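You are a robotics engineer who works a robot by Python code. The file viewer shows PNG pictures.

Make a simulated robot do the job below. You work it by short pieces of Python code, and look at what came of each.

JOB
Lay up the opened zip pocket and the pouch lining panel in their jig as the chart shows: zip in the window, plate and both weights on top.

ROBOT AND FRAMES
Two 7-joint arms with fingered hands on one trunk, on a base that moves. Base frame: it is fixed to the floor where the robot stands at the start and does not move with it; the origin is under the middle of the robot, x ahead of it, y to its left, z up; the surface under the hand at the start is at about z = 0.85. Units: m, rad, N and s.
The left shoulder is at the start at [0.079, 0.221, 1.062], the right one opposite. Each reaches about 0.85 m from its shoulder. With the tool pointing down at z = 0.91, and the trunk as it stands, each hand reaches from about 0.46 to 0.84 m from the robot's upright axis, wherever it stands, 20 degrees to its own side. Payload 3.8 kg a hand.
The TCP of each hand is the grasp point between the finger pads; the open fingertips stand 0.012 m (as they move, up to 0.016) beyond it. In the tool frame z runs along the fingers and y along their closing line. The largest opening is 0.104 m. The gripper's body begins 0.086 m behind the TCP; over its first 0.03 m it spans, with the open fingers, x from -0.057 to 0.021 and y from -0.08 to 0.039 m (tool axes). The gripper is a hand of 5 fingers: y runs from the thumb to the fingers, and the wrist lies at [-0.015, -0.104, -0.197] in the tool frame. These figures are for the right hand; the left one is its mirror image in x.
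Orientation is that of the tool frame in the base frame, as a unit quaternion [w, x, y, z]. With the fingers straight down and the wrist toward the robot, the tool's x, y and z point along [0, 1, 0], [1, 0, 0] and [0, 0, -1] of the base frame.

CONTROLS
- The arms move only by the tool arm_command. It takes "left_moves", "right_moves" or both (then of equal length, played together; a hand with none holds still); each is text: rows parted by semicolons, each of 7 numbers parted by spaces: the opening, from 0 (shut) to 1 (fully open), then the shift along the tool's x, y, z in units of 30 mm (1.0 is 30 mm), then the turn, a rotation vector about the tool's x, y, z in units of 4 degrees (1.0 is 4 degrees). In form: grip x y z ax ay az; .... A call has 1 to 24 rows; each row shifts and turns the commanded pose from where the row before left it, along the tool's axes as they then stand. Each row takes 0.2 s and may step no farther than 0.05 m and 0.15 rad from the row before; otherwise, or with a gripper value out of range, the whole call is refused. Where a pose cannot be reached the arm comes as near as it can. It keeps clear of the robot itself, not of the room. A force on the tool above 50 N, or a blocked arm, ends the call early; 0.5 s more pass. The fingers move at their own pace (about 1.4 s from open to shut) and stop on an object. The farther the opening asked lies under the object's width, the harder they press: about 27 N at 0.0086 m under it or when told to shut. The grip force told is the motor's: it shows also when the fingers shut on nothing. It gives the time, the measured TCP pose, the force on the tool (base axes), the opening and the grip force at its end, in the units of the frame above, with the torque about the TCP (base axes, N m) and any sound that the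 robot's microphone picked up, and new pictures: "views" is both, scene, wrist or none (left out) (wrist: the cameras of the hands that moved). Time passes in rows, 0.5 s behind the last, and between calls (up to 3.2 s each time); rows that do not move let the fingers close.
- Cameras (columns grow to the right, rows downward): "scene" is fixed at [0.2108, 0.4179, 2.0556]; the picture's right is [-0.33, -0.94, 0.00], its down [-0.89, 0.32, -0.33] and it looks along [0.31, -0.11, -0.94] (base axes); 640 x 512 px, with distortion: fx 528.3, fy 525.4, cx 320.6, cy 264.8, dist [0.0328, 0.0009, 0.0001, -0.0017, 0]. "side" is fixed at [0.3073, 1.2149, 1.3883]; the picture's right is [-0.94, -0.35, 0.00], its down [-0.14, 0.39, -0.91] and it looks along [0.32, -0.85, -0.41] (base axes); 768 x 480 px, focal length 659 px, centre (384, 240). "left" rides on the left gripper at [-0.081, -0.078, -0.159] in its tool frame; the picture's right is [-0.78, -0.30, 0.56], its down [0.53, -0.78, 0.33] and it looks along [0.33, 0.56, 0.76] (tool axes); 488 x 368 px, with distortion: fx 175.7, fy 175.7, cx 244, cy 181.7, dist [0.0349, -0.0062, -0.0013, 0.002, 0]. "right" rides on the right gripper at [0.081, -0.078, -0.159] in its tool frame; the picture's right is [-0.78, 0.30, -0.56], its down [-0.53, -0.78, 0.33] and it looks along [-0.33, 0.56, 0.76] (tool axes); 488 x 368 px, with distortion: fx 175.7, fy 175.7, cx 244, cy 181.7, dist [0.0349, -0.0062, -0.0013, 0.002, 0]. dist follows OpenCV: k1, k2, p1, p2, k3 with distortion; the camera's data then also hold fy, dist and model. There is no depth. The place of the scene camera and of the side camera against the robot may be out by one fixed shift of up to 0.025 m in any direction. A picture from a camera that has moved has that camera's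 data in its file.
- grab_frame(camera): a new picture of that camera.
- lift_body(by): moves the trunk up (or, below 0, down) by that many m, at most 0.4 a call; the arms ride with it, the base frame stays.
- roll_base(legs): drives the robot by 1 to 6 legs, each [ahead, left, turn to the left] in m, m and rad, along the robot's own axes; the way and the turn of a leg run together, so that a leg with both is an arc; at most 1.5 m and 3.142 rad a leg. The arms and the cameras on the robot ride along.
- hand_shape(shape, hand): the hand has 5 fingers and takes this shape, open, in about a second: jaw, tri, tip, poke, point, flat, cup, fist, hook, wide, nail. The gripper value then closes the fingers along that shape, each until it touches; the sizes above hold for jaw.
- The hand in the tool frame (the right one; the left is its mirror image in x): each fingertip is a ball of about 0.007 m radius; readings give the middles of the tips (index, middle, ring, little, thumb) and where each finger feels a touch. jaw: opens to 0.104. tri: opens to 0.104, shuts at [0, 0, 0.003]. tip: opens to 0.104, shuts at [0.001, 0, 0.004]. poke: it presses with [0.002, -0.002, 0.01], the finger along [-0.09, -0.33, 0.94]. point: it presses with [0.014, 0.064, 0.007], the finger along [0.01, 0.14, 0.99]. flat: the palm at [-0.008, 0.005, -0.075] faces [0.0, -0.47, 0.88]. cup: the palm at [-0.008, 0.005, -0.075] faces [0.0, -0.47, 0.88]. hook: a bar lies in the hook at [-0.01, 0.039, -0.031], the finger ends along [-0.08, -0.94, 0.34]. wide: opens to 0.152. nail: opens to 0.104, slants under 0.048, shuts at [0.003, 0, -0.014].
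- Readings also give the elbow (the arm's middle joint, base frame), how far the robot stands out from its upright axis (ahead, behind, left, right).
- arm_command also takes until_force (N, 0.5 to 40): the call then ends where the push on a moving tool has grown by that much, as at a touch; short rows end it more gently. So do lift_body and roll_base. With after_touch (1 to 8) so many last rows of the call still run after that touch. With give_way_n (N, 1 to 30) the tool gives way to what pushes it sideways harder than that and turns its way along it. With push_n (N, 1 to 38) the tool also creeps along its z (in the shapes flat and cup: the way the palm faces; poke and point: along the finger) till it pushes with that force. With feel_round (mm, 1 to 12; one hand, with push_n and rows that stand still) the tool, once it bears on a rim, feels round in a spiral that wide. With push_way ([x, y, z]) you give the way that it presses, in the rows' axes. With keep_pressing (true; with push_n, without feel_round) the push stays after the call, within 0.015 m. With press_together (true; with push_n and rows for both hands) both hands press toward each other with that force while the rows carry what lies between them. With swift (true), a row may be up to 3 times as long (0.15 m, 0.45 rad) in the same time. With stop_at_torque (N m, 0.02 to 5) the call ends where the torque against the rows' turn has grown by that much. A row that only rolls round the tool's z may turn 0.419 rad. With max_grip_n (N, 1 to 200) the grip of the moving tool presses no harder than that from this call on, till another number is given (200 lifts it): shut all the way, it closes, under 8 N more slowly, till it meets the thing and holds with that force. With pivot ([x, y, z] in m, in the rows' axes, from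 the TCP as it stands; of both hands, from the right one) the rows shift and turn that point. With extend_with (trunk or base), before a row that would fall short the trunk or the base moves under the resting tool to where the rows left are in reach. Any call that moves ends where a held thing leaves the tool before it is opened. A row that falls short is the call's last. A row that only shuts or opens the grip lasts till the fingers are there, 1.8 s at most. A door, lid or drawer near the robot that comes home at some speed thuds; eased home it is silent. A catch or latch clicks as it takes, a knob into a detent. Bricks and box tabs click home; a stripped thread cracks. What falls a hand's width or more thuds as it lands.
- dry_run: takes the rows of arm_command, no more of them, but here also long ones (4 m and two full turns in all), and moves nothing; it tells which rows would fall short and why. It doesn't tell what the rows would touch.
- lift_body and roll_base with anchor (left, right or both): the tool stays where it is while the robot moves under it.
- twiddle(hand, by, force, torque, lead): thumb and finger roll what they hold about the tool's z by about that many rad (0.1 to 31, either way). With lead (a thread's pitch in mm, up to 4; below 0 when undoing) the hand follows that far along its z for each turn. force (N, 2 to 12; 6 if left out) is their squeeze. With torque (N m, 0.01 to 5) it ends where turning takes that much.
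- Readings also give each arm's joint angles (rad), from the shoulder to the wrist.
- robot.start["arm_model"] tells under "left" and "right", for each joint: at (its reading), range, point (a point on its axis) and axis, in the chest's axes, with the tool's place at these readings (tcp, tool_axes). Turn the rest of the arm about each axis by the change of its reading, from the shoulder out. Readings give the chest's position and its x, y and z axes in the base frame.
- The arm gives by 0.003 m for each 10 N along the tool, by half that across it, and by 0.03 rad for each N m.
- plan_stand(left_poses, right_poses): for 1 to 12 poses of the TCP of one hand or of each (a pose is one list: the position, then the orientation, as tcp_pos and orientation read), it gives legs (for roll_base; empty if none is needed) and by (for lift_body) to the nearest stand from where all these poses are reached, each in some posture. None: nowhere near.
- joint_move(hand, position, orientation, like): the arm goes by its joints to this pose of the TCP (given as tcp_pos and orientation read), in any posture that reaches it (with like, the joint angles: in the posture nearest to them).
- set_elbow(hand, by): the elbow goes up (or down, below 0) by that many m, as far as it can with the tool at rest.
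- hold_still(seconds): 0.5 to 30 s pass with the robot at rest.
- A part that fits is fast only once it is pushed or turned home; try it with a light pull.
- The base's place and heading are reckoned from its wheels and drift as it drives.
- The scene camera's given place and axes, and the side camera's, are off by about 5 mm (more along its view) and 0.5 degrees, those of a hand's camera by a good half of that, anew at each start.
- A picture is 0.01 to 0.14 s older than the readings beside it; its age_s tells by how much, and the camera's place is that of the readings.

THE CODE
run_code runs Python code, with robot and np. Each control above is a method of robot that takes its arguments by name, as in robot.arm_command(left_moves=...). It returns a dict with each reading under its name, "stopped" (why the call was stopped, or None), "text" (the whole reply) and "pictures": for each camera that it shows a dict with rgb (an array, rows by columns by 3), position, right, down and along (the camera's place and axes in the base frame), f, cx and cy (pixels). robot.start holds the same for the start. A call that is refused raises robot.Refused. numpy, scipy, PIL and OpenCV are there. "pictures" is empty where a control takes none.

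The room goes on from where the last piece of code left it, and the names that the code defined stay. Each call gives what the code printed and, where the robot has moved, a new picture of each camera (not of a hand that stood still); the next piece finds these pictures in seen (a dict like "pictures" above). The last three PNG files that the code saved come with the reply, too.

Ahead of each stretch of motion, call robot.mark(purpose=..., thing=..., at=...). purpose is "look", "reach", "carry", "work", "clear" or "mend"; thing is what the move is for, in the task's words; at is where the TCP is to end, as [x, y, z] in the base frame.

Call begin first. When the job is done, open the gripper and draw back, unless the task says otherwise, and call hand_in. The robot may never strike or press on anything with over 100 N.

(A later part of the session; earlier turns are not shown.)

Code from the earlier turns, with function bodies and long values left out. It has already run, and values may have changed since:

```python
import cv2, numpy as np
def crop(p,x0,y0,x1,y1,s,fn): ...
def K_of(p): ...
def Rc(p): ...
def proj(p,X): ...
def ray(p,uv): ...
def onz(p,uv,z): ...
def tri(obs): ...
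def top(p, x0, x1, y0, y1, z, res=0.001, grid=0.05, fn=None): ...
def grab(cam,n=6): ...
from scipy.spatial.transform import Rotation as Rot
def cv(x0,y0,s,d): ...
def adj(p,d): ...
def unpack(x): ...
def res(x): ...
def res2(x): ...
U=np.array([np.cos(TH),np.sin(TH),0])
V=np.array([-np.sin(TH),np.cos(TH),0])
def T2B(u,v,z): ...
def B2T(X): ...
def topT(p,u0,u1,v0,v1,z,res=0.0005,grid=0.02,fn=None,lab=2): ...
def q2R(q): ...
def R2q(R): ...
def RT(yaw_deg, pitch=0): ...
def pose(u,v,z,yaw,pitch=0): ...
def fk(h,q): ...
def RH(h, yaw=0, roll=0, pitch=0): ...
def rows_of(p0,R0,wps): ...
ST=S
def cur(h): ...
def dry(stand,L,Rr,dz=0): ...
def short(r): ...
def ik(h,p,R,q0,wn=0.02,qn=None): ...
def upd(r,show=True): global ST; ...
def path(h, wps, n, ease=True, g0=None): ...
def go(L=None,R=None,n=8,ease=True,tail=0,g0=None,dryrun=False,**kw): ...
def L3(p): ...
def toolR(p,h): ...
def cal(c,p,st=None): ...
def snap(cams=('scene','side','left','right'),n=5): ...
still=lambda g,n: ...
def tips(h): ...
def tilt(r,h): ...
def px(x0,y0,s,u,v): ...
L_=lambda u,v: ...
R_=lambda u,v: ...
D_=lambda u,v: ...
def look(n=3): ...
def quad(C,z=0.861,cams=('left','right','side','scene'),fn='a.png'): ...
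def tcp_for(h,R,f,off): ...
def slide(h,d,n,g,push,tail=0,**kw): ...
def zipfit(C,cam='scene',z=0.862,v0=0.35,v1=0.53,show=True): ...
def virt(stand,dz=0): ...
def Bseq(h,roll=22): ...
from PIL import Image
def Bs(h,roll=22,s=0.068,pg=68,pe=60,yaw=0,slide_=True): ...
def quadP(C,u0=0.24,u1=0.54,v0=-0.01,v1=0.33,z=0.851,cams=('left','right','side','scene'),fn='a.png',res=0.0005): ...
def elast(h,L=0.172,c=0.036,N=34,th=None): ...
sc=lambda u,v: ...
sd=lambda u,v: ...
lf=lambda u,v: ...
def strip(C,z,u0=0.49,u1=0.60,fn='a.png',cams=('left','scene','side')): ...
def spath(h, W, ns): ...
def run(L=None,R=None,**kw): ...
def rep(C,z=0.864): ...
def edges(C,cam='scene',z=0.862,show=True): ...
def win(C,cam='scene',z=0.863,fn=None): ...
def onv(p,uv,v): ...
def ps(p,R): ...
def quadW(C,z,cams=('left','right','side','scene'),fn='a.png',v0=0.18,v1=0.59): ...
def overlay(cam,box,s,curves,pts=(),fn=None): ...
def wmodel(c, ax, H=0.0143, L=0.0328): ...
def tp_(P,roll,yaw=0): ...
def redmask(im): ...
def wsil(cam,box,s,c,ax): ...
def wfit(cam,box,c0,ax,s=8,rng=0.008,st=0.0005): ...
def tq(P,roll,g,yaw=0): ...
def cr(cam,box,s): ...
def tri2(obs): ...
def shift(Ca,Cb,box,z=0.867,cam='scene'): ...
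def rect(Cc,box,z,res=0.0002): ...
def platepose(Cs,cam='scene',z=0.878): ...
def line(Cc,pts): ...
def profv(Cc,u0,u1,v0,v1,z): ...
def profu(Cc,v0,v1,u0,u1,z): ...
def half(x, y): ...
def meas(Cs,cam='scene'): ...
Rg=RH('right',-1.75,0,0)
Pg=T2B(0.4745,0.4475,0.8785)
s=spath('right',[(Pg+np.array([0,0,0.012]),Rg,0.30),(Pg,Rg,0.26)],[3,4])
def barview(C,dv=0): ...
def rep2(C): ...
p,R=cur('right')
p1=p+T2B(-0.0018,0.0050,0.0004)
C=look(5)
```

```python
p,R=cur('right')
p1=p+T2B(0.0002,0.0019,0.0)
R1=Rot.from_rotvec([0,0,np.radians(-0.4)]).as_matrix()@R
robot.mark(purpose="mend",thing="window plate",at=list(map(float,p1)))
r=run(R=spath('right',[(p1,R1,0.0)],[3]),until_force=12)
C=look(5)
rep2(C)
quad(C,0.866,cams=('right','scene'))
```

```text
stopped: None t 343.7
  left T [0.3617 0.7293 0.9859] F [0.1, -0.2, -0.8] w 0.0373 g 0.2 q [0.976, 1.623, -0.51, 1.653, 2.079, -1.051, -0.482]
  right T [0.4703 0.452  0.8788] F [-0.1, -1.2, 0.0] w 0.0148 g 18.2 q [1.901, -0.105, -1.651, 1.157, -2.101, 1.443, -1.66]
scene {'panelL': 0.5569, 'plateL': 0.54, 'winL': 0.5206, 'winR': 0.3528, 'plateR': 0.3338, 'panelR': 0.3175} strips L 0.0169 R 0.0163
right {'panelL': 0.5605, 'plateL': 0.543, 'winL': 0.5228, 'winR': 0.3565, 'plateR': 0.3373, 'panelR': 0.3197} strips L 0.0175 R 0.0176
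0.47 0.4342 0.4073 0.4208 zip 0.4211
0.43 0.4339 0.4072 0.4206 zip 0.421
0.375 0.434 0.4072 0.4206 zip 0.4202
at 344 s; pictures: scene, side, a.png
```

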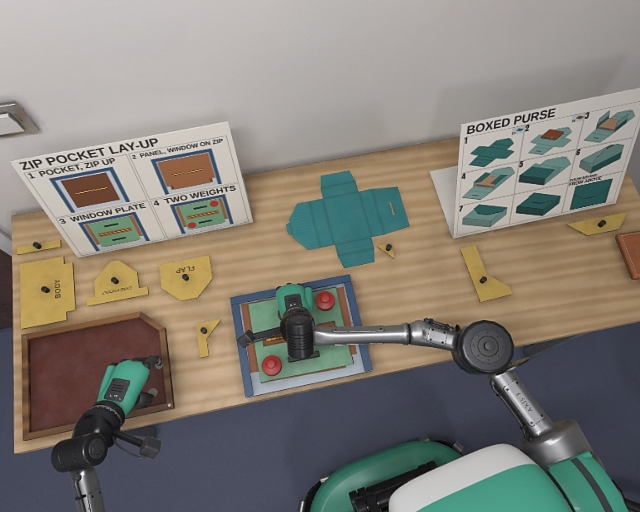

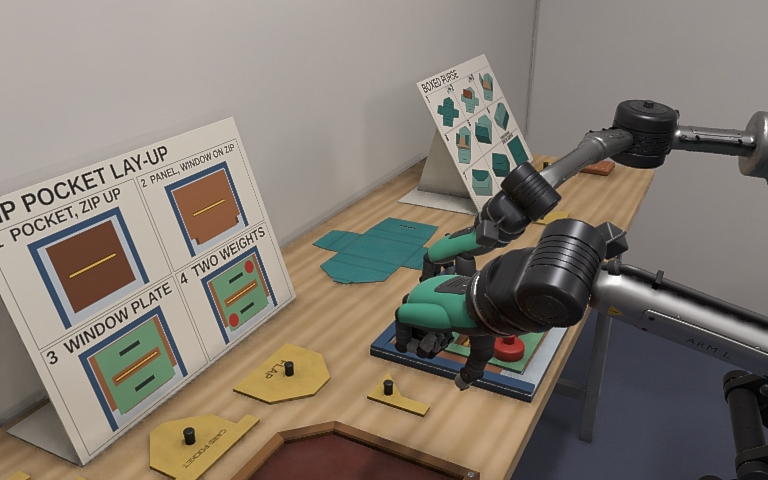

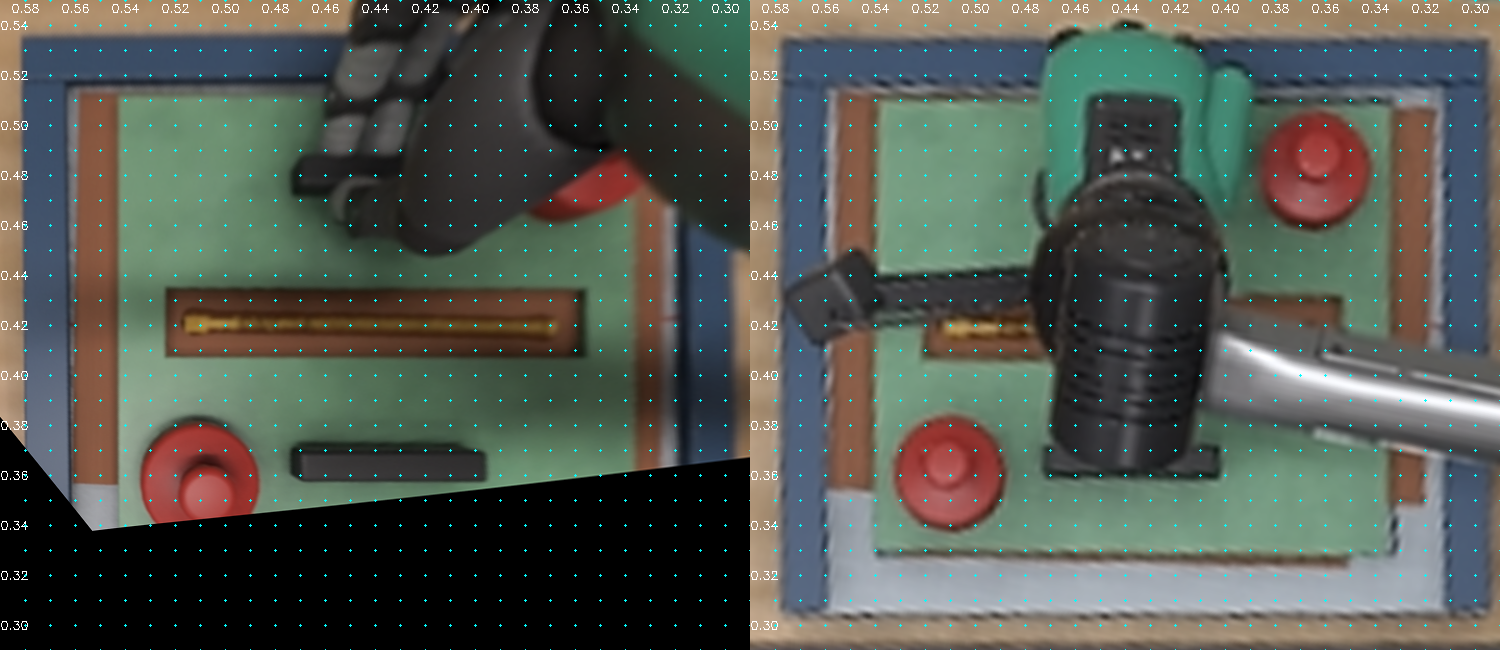

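```python
p,R=cur('right')
up=np.array([0,0,1.0])
Pend=T2B(0.31,0.25,0.99); Rend=RH('right',15,0,0)
robot.mark(purpose="clear",thing="window plate",at=list(map(float,Pend)))
seq=[(p+0.0004*up,R,0.2),(p+0.001*up,R,0.22),(p+0.002*up,R,0.24)]+spath('right',[(p+0.02*up,R,0.3),(p+0.06*up,R,0.45),(T2B(0.43,0.40,0.98),RH('right',3,0,0),0.7),(Pend,Rend,0.9)],[4,3,4,8])[1:]
print([np.round(B2T(s[0]),3) for s in seq[:8]])
r=run(R=seq)
C=look(8)
print(platepose(C))
o=meas(C);print({k:float(v) for k,v in o.items()},'strips L %.4f R %.4f'%(o['panelL']-o['plateL'],o['plateR']-o['panelR']))
c=C['scene']
for v0,v1 in ((0.47,0.485),(0.43,0.445),(0.375,0.39)):
    u,y=profu(c,v0,v1,0.425,0.440,0.868);a=half(u,y[:,1]-y[:,0])
    u,y=profu(c,v0,v1,0.397,0.412,0.868);b=half(u,y[:,1]-y[:,0])
    u,y=profu(c,v0,v1,0.412,0.426,0.862);zz=u[np.argmax(y[:,1])]
    print(v0,a,b,round((a+b)/2,4),'zip',round(zz,4))
quad(C,0.866,cams=('left','scene'))
Image.fromarray(win(C)).save('b.png')
```

```text
[array([0.47 , 0.452, 0.879]), array([0.47 , 0.452, 0.88 ]), array([0.47 , 0.452, 0.881]), array([0.47 , 0.452, 0.885]), array([0.47 , 0.452, 0.892]), array([0.47 , 0.452, 0.899]), array([0.47 , 0.452, 0.91 ]), array([0.47 , 0.452, 0.925])]
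stopped: None t 349.2
  left T [0.3617 0.7297 0.9856] F [0.0, -0.1, -0.2] w 0.0373 g 0.1 q [0.969, 1.62, -0.518, 1.651, 2.077, -1.044, -0.485]
  right T [0.3113 0.2503 0.9911] F [0.2, -0.2, 0.5] w 0.0948 g 0.1 q [2.032, 0.712, -1.346, 2.309, -1.833, 1.669, -1.702]
(array([0.4171, 0.4368]), np.float64(-1.81))
{'panelL': 0.5582, 'plateL': 0.54, 'winL': 0.5202, 'winR': 0.3533, 'plateR': 0.3339, 'panelR': 0.3178} strips L 0.0182 R 0.0161
0.47 0.4323 0.4052 0.4188 zip 0.4198
0.43 0.4314 0.4041 0.4178 zip 0.4191
0.375 0.4299 0.4027 0.4163 zip 0.4175
at 349 s; pictures: scene, right, side, a.png, b.png
```

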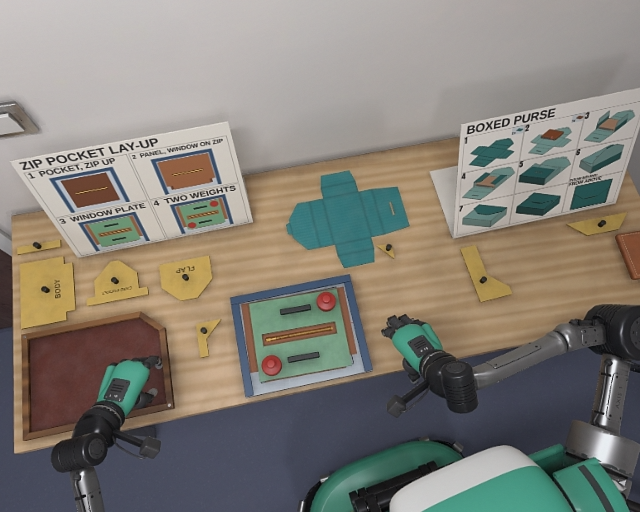

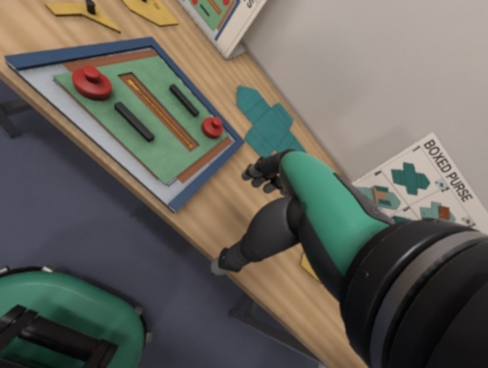

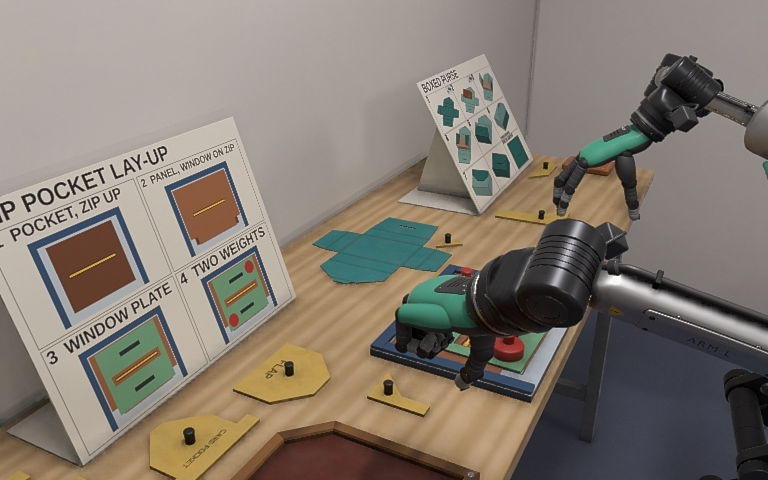

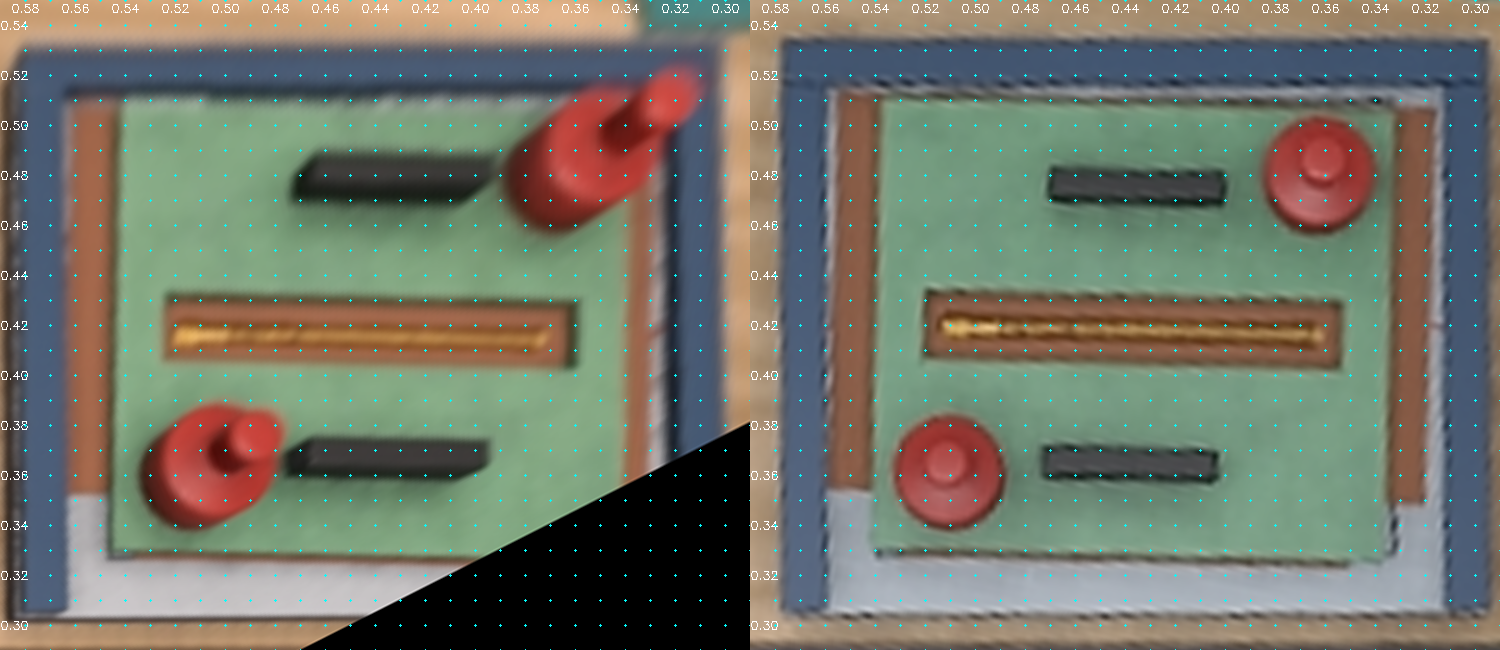

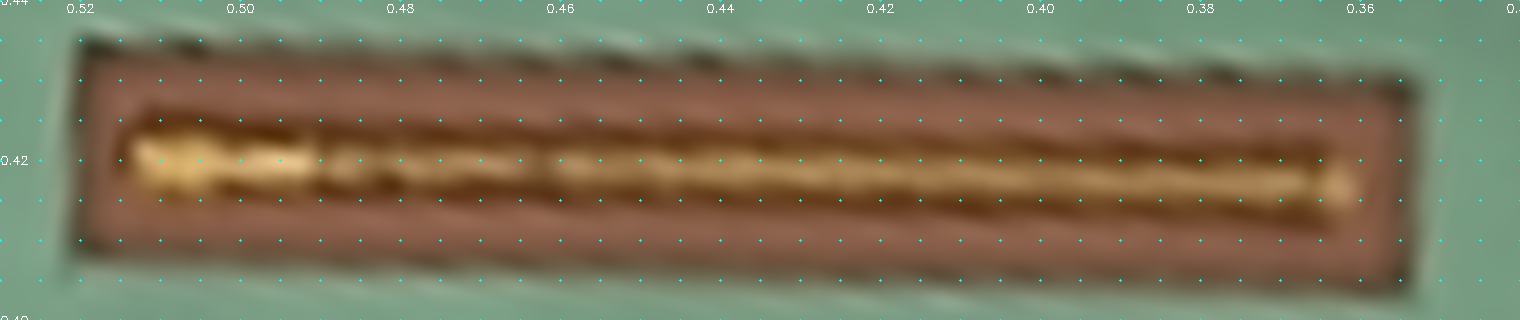

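```python
a=robot.start['pictures']['scene']['rgb'];b=C['scene']['rgb'].astype(np.uint8)
Image.fromarray(np.vstack([cv2.resize(x[80:460],None,fx=2,fy=2,interpolation=cv2.INTER_CUBIC) for x in (a,b)])).save('a.png')
```

```text
at 349 s; pictures: a.png
```

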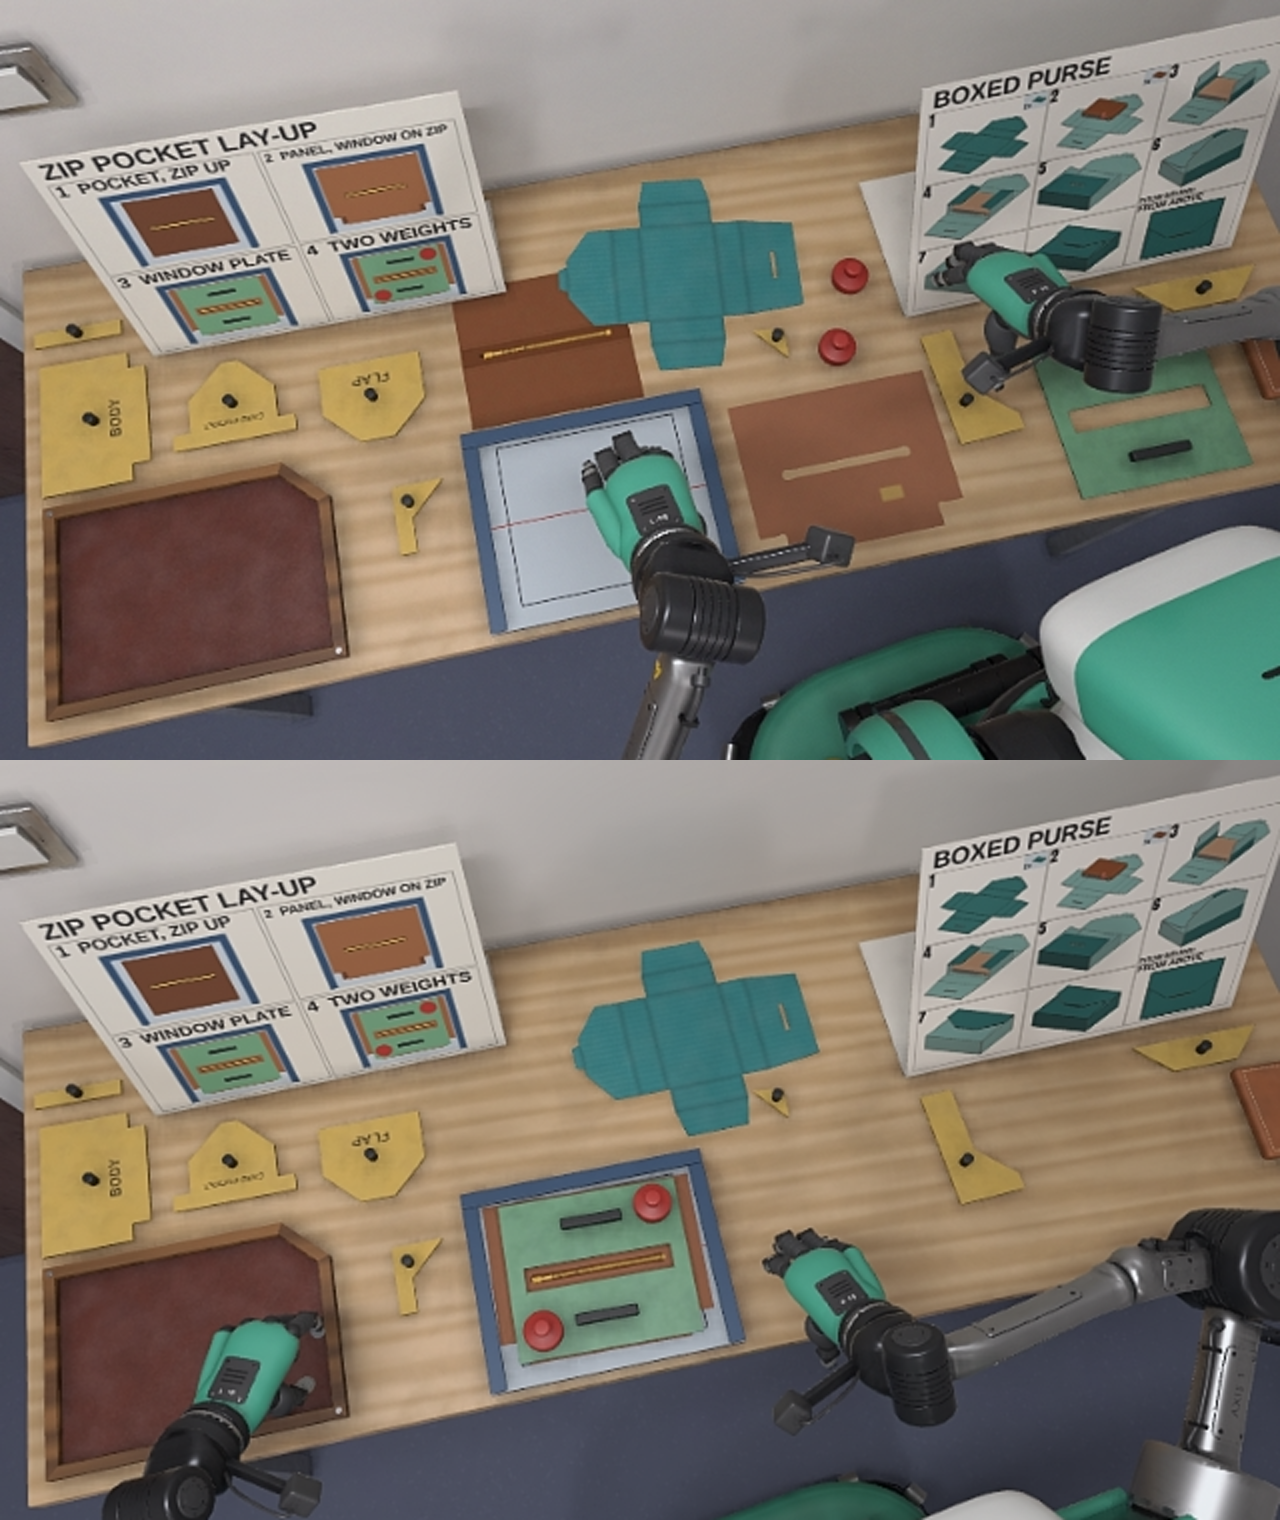

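Request:
hand_in()

```text
Handed in.
```

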